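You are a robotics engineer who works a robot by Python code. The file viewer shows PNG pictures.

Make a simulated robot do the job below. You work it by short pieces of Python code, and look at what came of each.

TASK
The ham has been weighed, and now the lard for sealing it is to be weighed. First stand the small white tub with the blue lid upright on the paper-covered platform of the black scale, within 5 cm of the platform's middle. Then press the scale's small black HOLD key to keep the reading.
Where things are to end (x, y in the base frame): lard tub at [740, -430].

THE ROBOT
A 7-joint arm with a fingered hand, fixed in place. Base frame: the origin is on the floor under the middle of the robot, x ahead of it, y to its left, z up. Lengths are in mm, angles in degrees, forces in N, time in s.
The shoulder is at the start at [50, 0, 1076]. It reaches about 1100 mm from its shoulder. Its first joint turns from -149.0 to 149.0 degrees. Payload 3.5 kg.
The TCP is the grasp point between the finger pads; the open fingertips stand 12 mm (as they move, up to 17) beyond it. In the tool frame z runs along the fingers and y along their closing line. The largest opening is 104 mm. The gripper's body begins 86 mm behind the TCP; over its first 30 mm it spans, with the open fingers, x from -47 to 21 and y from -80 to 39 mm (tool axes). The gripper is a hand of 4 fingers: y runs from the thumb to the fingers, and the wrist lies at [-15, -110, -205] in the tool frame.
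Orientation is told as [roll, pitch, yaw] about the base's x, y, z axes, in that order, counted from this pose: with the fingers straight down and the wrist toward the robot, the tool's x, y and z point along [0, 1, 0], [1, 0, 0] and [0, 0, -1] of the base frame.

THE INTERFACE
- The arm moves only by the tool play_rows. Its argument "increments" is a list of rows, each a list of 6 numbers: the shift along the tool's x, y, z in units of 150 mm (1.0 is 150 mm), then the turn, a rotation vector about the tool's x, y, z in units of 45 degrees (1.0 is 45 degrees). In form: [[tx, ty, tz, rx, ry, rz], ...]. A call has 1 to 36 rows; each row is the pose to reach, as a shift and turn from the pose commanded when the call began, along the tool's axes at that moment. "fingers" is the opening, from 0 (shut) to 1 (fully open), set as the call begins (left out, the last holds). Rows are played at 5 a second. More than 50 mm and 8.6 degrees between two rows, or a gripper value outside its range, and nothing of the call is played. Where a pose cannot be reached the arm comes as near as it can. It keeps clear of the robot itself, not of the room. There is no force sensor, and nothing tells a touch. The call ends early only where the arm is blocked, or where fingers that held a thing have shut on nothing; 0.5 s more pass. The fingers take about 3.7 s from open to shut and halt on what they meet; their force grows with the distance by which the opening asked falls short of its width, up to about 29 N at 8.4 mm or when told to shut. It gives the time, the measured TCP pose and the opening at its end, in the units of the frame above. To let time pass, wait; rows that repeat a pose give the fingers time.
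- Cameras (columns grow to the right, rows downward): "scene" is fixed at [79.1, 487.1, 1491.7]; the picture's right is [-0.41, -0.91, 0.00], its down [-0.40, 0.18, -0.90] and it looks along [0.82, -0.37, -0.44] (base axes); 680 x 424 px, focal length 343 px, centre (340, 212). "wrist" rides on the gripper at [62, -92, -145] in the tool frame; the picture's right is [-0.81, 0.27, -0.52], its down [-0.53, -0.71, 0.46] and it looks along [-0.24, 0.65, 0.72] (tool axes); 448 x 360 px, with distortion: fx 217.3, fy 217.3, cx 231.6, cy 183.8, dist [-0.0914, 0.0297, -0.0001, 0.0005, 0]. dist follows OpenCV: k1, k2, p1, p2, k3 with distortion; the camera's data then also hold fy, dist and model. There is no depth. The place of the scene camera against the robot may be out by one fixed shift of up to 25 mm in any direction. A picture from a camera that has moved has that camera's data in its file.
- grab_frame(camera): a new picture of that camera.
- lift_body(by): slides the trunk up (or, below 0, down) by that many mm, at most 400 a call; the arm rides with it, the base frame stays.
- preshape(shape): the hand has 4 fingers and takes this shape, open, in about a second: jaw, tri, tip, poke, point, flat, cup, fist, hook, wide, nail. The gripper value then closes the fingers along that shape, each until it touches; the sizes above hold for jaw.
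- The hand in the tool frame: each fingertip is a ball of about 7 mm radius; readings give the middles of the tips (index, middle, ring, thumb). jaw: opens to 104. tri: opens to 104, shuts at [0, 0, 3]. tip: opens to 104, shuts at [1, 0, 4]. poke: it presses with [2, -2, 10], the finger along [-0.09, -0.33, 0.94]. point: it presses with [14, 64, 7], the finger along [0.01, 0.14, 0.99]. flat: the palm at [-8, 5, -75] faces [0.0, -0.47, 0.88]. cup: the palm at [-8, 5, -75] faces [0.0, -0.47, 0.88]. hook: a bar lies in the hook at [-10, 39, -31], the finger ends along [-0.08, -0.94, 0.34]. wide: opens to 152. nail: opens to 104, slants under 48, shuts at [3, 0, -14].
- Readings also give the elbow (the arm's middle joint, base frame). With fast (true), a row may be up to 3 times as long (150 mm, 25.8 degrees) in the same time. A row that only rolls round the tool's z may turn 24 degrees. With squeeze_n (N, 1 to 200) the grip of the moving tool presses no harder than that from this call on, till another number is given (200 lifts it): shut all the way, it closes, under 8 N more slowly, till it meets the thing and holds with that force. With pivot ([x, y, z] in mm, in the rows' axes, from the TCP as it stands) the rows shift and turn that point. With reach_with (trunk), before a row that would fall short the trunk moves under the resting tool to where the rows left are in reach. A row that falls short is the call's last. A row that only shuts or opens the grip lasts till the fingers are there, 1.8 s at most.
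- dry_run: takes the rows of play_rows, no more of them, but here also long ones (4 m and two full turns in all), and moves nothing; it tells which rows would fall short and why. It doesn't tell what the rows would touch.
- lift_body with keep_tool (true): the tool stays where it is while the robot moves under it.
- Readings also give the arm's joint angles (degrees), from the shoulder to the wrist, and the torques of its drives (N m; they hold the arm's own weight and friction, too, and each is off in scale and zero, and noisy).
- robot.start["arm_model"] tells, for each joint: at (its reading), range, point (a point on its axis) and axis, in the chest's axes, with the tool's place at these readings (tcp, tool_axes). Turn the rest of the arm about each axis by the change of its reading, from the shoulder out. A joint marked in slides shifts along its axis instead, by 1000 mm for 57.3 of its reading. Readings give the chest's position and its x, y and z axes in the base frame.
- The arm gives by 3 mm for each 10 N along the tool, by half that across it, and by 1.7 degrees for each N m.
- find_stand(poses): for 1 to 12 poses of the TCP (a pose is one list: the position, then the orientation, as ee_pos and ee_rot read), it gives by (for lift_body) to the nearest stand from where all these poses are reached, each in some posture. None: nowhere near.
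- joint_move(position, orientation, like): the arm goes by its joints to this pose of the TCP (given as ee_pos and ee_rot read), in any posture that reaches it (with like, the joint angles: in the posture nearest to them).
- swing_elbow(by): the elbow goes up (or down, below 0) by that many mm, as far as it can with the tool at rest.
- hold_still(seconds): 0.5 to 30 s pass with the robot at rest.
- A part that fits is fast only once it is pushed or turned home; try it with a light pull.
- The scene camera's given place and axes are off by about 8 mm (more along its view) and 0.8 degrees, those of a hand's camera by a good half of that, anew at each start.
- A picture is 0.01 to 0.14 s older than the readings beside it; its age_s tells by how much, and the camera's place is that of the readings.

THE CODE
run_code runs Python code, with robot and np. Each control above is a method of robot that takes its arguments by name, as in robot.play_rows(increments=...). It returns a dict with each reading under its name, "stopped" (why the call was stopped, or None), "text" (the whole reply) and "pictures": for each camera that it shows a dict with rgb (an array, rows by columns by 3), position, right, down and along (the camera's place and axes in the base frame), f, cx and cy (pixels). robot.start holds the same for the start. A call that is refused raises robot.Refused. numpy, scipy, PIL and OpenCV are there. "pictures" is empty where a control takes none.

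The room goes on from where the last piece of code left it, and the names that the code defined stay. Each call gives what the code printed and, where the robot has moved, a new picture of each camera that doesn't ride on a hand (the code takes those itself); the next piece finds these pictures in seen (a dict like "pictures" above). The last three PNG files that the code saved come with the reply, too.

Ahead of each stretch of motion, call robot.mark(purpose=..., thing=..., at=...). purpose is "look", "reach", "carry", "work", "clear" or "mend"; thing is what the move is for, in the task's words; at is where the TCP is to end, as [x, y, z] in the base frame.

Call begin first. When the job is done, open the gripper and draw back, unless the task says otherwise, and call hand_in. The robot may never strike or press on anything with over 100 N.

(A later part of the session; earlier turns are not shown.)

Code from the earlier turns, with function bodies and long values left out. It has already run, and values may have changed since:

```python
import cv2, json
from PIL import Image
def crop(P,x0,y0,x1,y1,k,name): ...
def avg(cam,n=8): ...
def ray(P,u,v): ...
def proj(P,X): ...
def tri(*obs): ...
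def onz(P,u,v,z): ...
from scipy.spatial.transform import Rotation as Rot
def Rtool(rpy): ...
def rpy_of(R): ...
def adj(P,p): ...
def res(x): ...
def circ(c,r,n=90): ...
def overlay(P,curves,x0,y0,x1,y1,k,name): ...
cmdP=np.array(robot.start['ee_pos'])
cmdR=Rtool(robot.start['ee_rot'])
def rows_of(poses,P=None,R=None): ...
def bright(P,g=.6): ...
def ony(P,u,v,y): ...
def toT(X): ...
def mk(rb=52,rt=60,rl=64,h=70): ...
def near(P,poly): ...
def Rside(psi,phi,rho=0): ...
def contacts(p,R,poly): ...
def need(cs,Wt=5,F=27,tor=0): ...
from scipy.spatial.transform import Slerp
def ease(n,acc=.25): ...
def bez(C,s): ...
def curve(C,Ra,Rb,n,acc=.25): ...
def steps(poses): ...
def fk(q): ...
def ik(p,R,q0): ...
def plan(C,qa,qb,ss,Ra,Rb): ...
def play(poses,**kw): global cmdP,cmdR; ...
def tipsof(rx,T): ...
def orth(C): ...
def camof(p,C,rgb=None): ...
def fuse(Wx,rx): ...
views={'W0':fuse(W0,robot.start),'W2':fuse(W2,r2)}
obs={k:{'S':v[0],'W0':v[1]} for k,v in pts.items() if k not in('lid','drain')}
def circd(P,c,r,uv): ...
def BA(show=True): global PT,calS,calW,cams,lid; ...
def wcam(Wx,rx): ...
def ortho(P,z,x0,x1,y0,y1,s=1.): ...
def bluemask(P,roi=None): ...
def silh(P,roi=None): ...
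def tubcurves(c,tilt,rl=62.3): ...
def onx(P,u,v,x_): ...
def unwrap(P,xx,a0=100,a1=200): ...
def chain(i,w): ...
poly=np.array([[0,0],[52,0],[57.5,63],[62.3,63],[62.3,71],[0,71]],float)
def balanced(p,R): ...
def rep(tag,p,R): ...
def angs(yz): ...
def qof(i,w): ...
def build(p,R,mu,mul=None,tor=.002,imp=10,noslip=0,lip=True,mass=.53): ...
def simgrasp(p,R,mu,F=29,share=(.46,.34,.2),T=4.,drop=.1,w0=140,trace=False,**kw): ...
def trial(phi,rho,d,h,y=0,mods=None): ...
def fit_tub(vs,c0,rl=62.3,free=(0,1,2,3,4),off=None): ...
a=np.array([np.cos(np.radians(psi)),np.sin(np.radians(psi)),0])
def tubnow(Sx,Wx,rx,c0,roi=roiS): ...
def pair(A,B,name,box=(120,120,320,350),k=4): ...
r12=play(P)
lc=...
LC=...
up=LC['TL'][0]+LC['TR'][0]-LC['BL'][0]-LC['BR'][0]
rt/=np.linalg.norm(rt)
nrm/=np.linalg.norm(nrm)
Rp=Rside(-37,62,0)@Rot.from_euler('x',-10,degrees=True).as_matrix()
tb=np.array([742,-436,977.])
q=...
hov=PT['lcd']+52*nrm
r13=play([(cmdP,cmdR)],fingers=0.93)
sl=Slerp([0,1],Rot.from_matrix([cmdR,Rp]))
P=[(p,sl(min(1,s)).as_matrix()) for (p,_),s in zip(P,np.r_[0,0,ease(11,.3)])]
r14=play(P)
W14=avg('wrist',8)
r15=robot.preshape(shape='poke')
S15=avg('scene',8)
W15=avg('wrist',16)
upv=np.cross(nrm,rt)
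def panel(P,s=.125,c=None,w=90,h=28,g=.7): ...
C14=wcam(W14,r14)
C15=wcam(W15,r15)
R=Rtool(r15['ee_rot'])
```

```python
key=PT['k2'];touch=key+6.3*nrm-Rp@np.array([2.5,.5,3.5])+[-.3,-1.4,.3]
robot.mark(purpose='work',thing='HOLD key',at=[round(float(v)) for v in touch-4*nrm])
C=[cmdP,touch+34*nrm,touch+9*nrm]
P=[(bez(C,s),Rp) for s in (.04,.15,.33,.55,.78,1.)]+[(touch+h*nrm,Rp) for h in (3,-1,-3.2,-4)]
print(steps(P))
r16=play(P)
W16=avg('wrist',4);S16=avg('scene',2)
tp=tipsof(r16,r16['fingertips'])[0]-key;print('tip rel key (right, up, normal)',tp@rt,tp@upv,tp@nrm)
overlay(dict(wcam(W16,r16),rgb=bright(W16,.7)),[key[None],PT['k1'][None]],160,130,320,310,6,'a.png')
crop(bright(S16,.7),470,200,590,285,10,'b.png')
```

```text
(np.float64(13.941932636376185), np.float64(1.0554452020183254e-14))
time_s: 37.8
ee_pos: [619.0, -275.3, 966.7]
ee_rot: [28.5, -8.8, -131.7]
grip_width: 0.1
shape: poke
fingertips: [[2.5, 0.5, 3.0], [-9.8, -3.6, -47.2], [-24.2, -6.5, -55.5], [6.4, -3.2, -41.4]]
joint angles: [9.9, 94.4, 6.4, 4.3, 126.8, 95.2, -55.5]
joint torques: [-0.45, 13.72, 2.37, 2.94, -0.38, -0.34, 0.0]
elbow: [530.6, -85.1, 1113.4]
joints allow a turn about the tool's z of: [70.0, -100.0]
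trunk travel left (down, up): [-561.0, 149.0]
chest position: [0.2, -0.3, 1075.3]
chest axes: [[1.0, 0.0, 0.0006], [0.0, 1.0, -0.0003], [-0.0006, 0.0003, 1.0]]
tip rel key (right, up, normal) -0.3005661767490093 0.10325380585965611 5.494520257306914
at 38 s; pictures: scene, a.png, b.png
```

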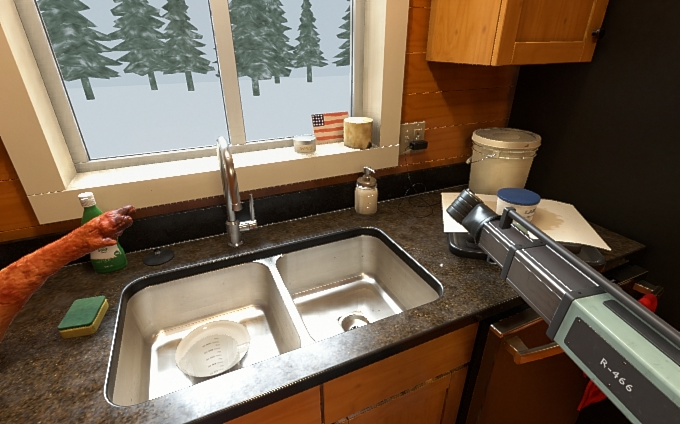

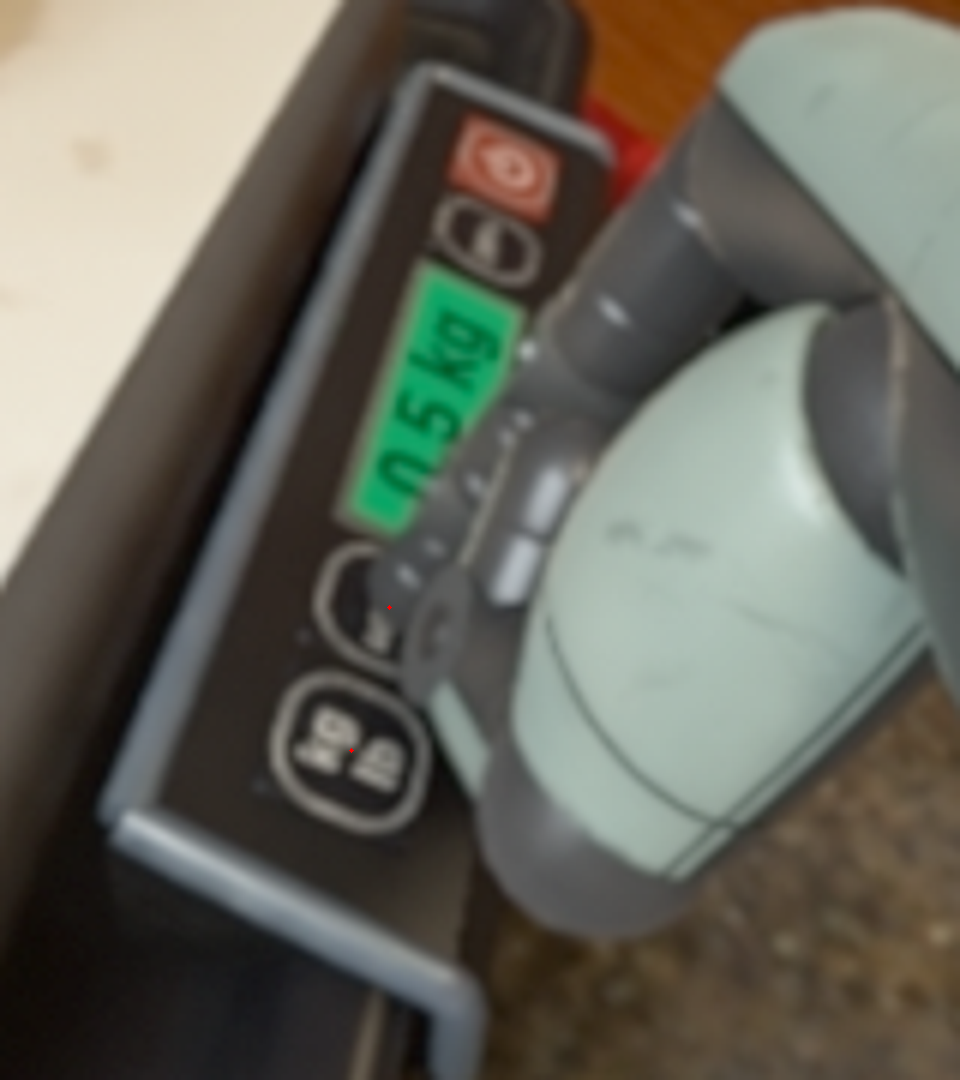

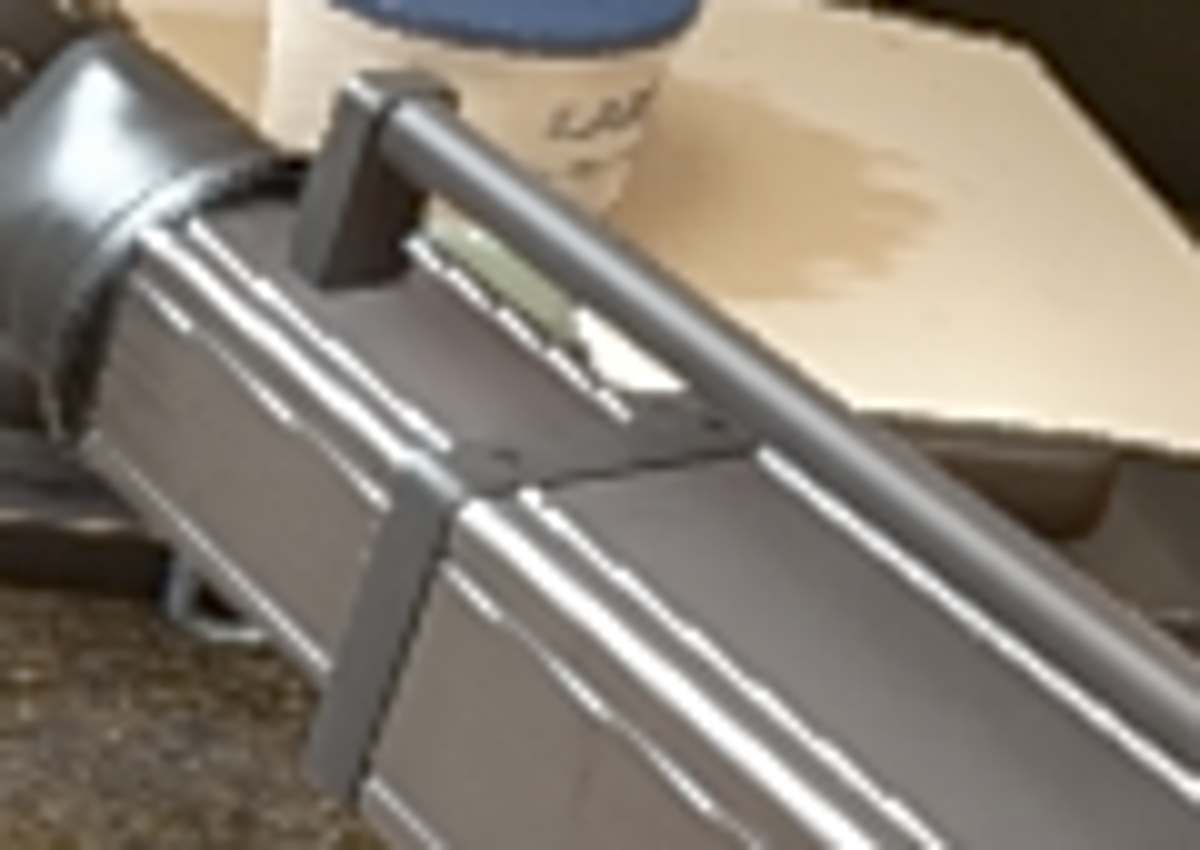

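```python
kc=(PT['k1']+PT['k3'])/2
A=panel(wcam(W15,r15),c=kc,w=85,h=22);B=panel(wcam(W16,r16),c=kc,w=85,h=22)
ga=cv2.cvtColor(A,cv2.COLOR_RGB2GRAY).astype(np.float32);gb=cv2.cvtColor(B,cv2.COLOR_RGB2GRAY).astype(np.float32)
def shift(gb,k,u0,u1,v0,v1):
    uc=(PT[k]-kc)@rt;x0,x1=int((85+uc+u0)*8),int((85+uc+u1)*8);y0,y1=int((22-v1)*8),int((22-v0)*8)
    r=cv2.matchTemplate(gb[y0-28:y1+28,x0-28:x1+28],ga[y0:y1,x0:x1],cv2.TM_CCOEFF_NORMED);_,m,_,l=cv2.minMaxLoc(r);return (l[0]-28)/8,-(l[1]-28)/8,round(m,2)
for k in('k1','k2','k3'):print(k,shift(gb,k,-11.5,8,5,13.5))
v=wcam(W16,r16)['position']-key;print('shift per mm of travel',v@rt/(v@nrm),v@upv/(v@nrm))
im=np.vstack([A,B])
for k in('k1','k2','k3'):
    for du in(-10,10):im[::4,int((85+(PT[k]-kc)@rt+du)*8)]=(255,0,0)
for y in(int((22-10.5)*8),int((66-10.5)*8)):im[y,::4]=(255,0,0)
Image.fromarray(im).save('a.png')
```

```text
k1 (0.375, 0.125, 0.96)
k2 (-0.5, 0.25, 0.95)
k3 (0.25, 0.25, 0.96)
shift per mm of travel -0.8081638282572449 0.34796977276573127
at 38 s; pictures: a.png
```

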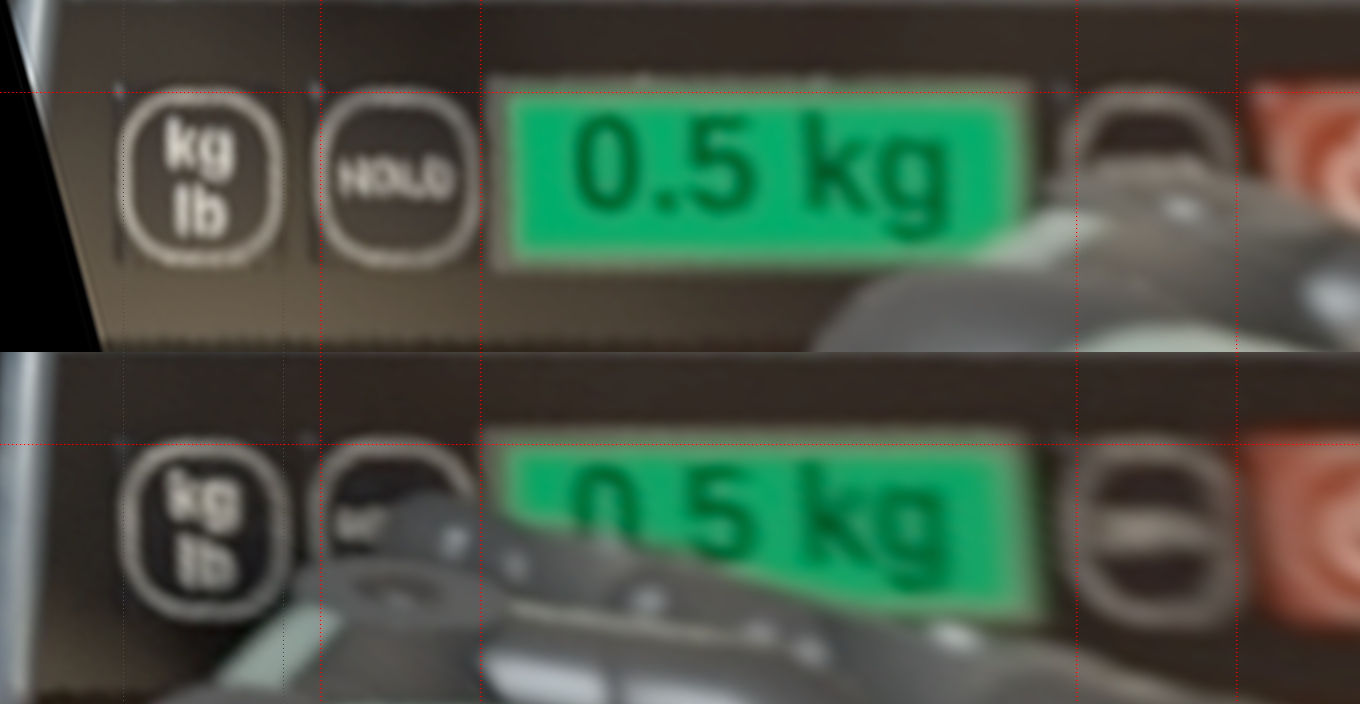

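```python
r17=play([(touch+h*nrm,Rp) for h in (-5.8,-7.2)])
W17=avg('wrist',6)
tp=tipsof(r17,r17['fingertips'])[0]-key;print('tip rel key',tp@rt,tp@upv,tp@nrm)
B2=panel(wcam(W17,r17),c=kc,w=85,h=22);g2=cv2.cvtColor(B2,cv2.COLOR_RGB2GRAY).astype(np.float32)
for k in('k1','k2','k3'):print(k,shift(g2,k,-11.5,8,5,13.5))
Image.fromarray(np.vstack([A,B,B2])).save('a.png')
```

```text
time_s: 38.4
ee_pos: [619.0, -275.4, 966.6]
ee_rot: [28.5, -8.8, -131.7]
grip_width: 0.1
shape: poke
fingertips: [[2.5, 0.5, 3.0], [-9.8, -3.6, -47.2], [-24.2, -6.5, -55.5], [6.4, -3.2, -41.4]]
joint angles: [9.9, 94.3, 6.5, 4.3, 126.7, 95.2, -55.4]
joint torques: [-0.36, 9.73, 4.14, 3.98, 0.58, -0.63, 0.0]
elbow: [529.3, -86.5, 1114.0]
joints allow a turn about the tool's z of: [70.0, -100.0]
trunk travel left (down, up): [-561.0, 149.0]
chest position: [-1.2, 1.0, 1075.5]
chest axes: [[1.0, 0.0, 0.0011], [0.0, 1.0, -0.0005], [-0.0011, 0.0005, 1.0]]
tip rel key -0.22051639883070379 0.11804978555718494 5.378878084895557
k1 (0.5, 0.0, 0.96)
k2 (-0.375, 0.25, 0.95)
k3 (0.25, 0.25, 0.95)
at 38 s; pictures: scene, a.png
```

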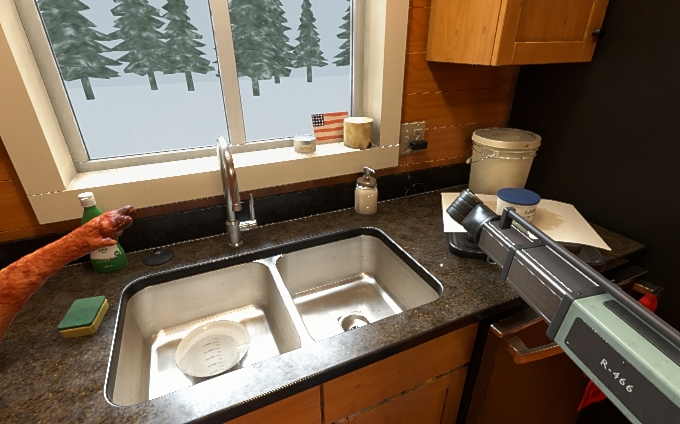

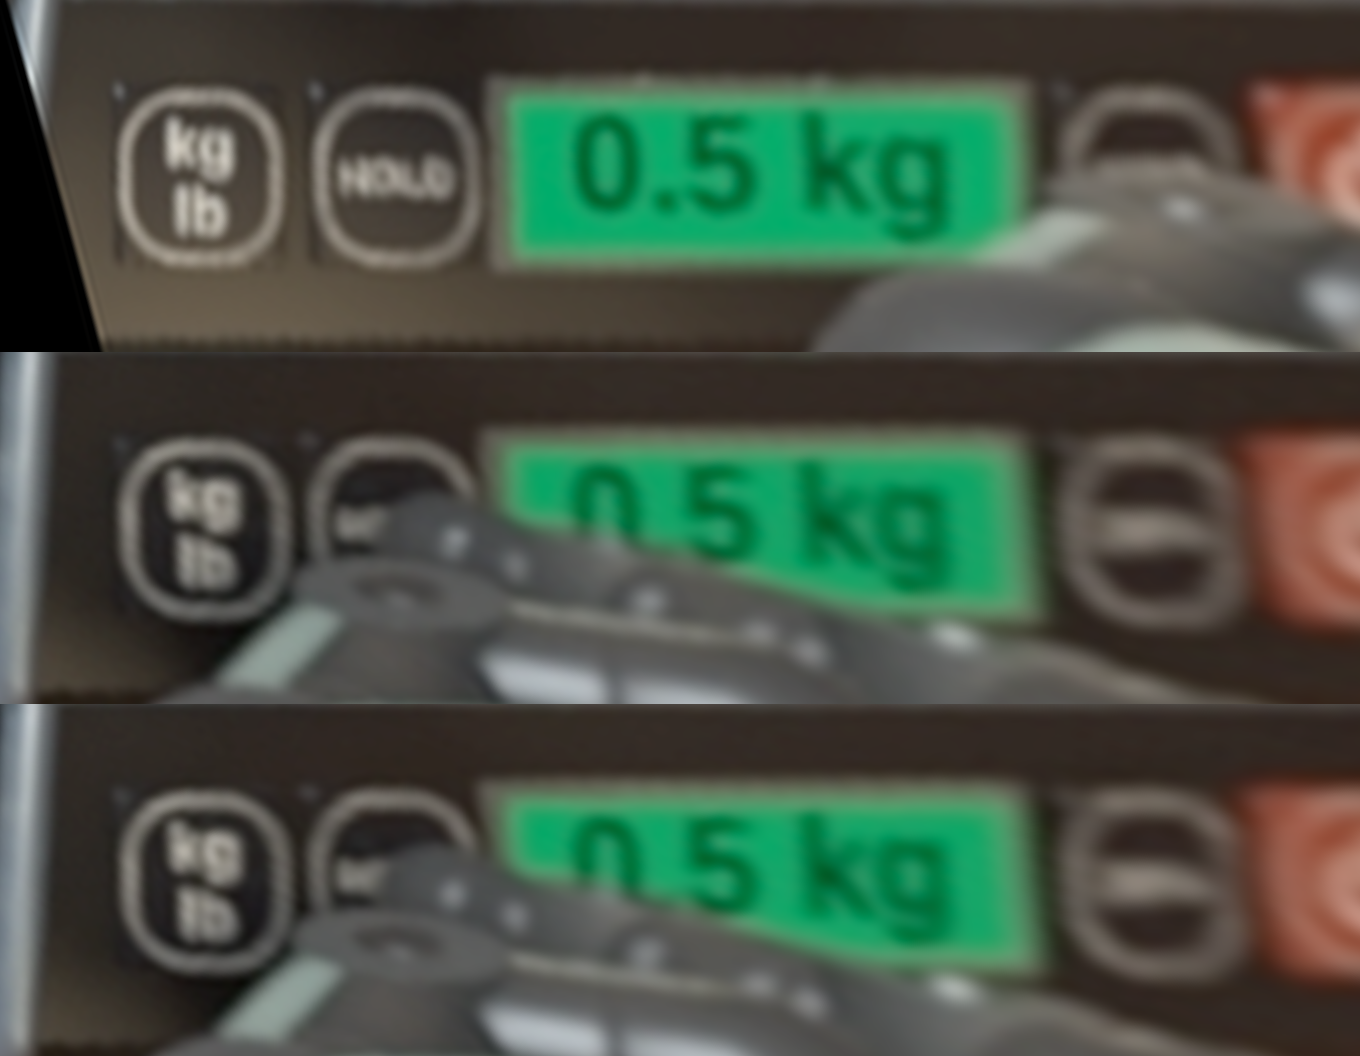

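```python
end=touch+125*nrm+[-25,0,0]
robot.mark(purpose='clear',thing='HOLD key',at=[round(float(v)) for v in end])
r18=play(curve([cmdP,touch+70*nrm,end],cmdR,Rp,7,.35))
W18=avg('wrist',12);S18=avg('scene',6)
C18=wcam(W18,r18)
Image.fromarray(np.vstack([panel(wcam(W14,r14),h=36),panel(C18,h=36)])).save('a.png');crop(bright(W18,.8),0,0,448,360,3,'b.png')
```

```text
time_s: 40.4
ee_pos: [552.6, -245.1, 1083.5]
ee_rot: [28.2, -8.8, -131.5]
grip_width: 0.1
shape: poke
fingertips: [[2.5, 0.5, 3.0], [-9.8, -3.6, -47.2], [-24.2, -6.5, -55.5], [6.4, -3.2, -41.4]]
joint angles: [7.8, 107.5, 5.1, 3.0, 124.9, 104.6, -65.1]
joint torques: [-0.19, 13.43, 9.65, 7.66, -0.93, -0.27, 0.15]
elbow: [463.4, -58.2, 1208.7]
joints allow a turn about the tool's z of: [20.0, -80.0]
trunk travel left (down, up): [-561.0, 149.0]
chest position: [-0.9, -0.4, 1076.0]
chest axes: [[1.0, 0.0, 0.0004], [0.0, 1.0, -0.0003], [-0.0004, 0.0003, 1.0]]
at 40 s; pictures: scene, a.png, b.png
```

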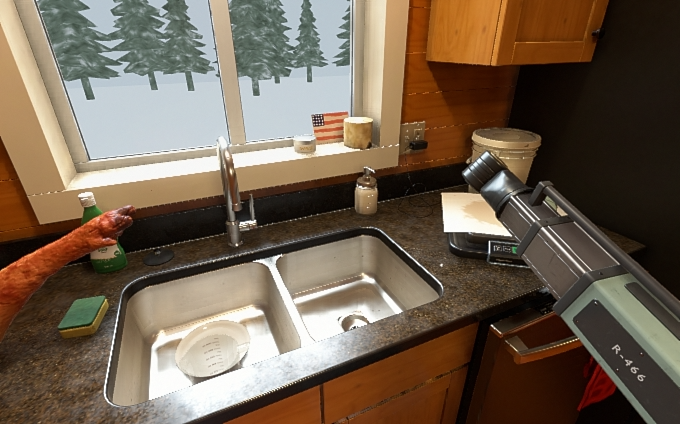

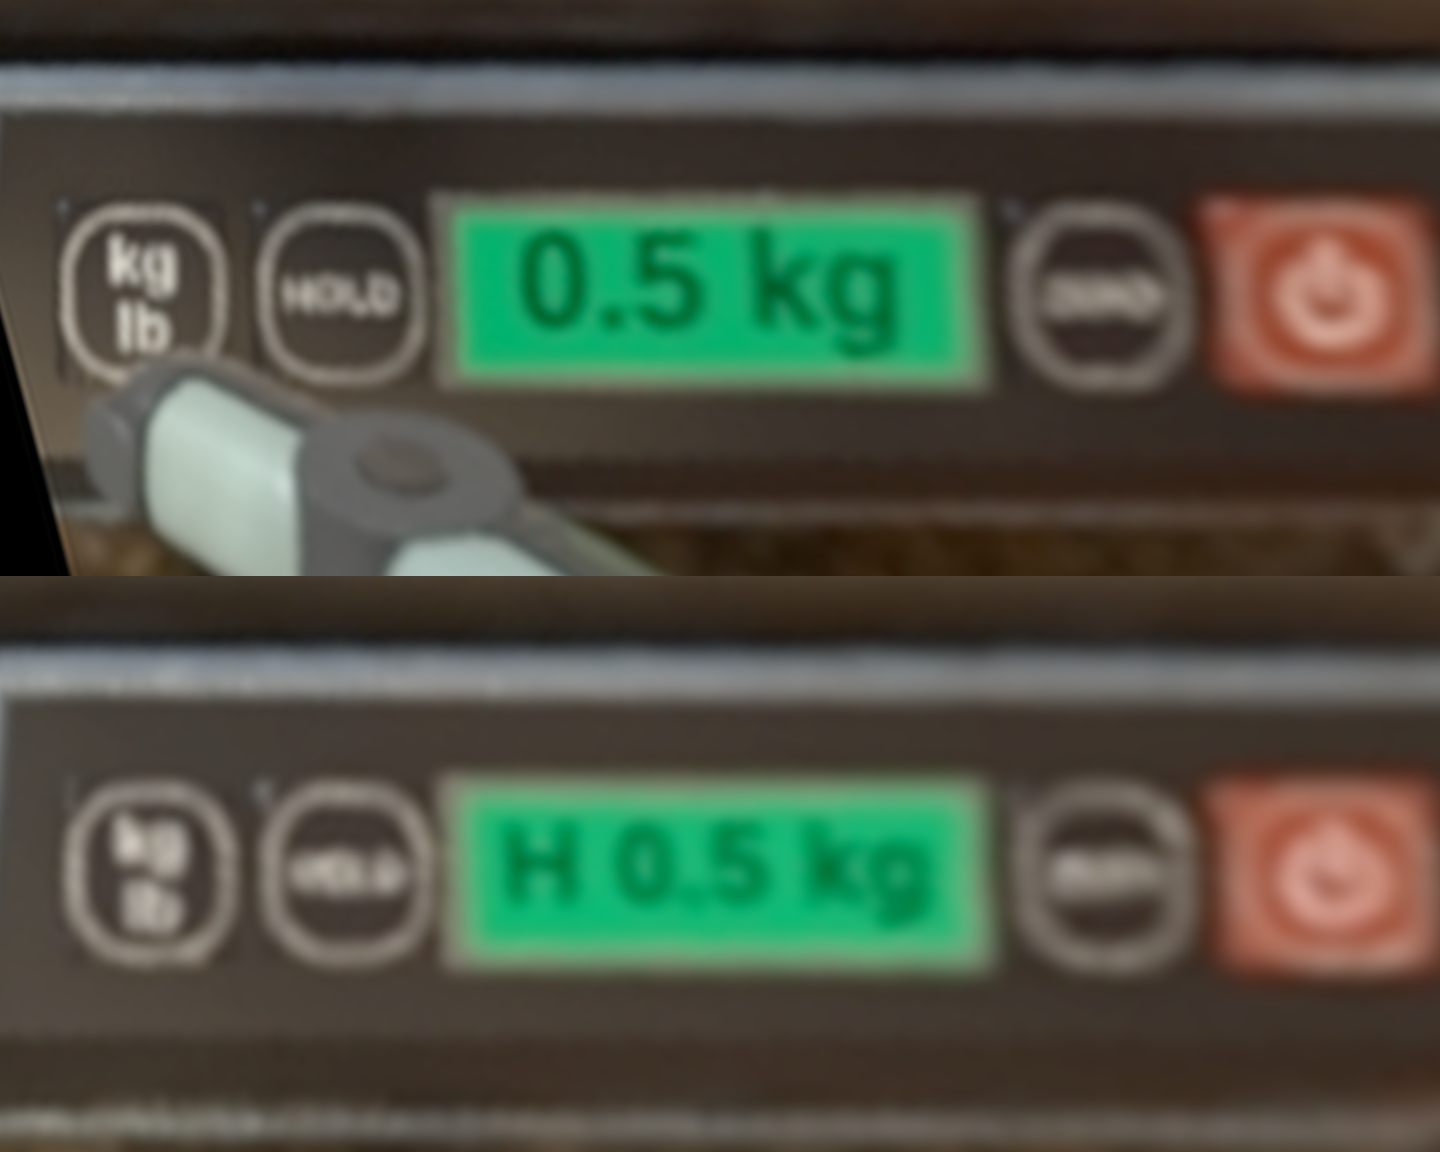

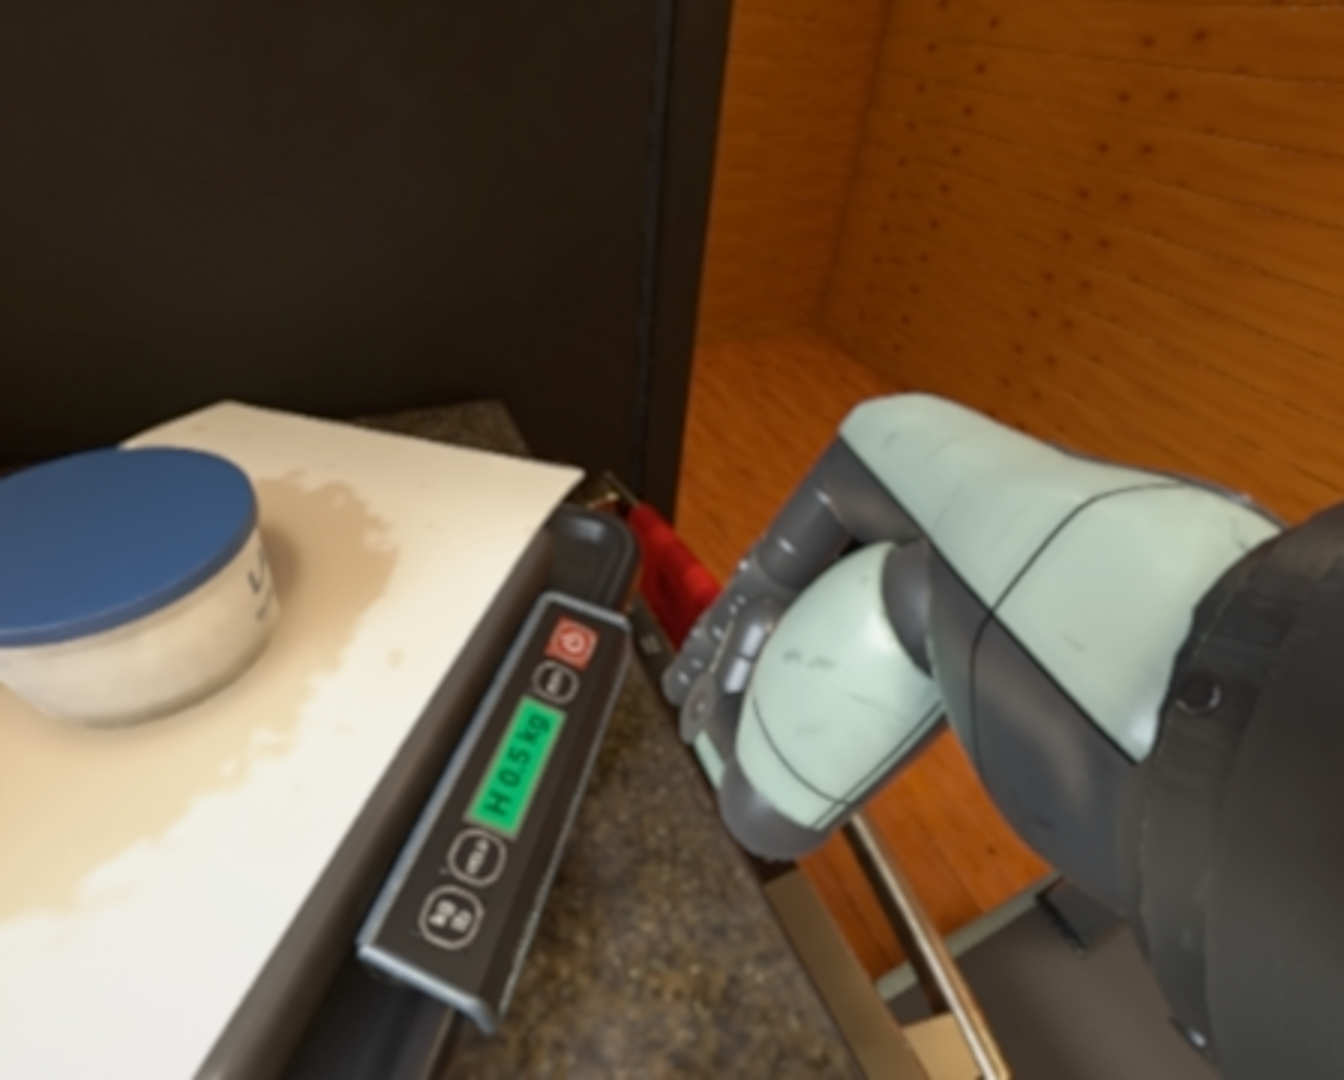

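```python
r19=robot.preshape(shape='jaw');print(r19['grip_width'],r19['ee_pos'])
W19=avg('wrist',6)
overlay(dict(wcam(W19,r19),rgb=bright(W19,.8)),tubcurves(np.array([742,-436,1048.]),[0,0]),0,100,280,360,4,'a.png')
```

```text
95.3 [552.6, -245.0, 1083.3]
at 41 s; pictures: scene, a.png
```

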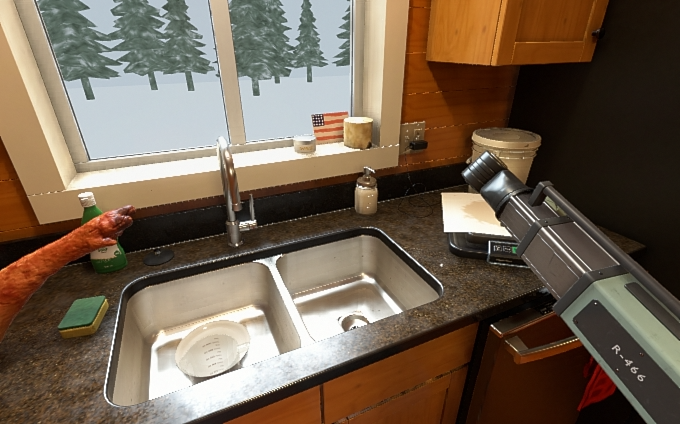

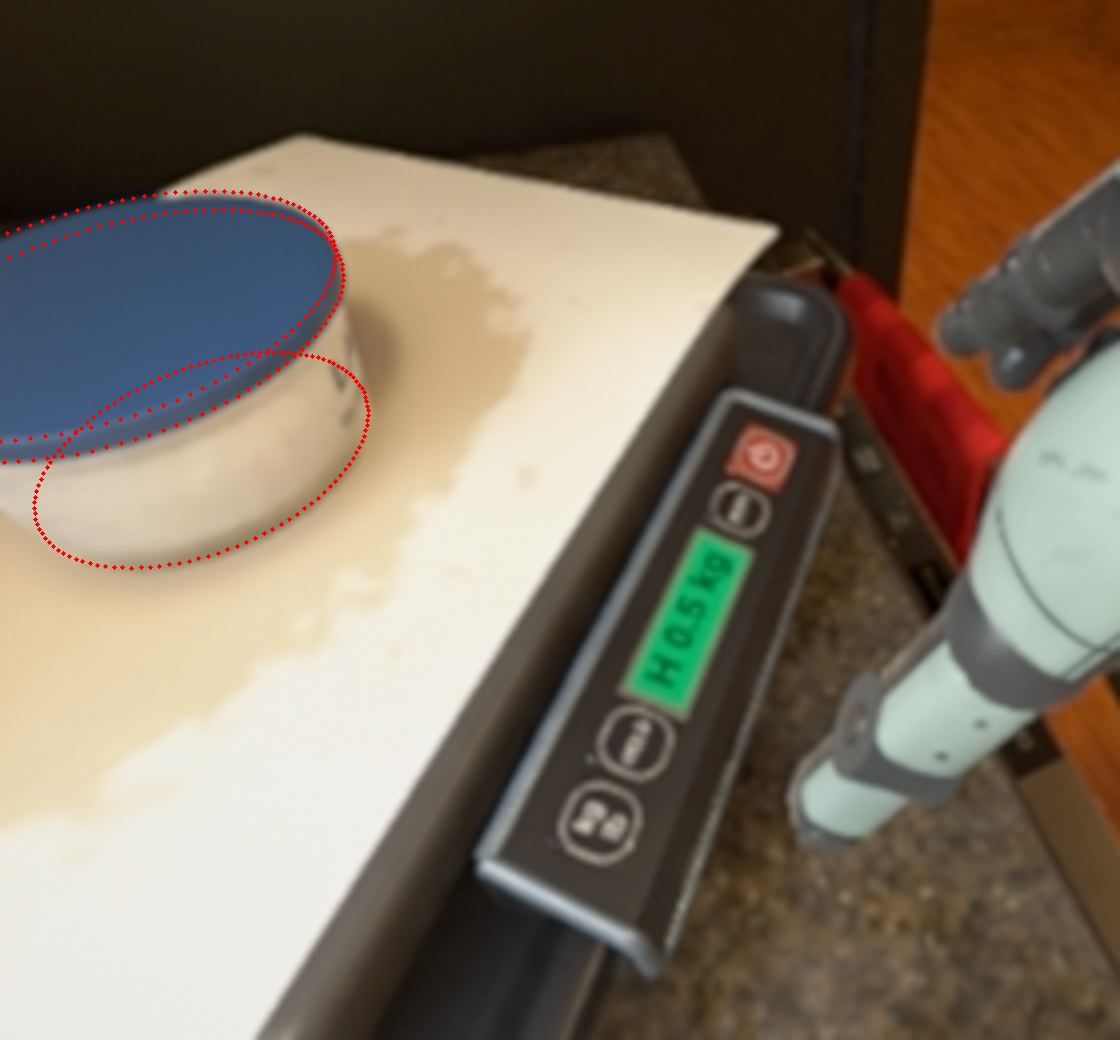

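Request:
hand_in()

```text
Handed in.
```

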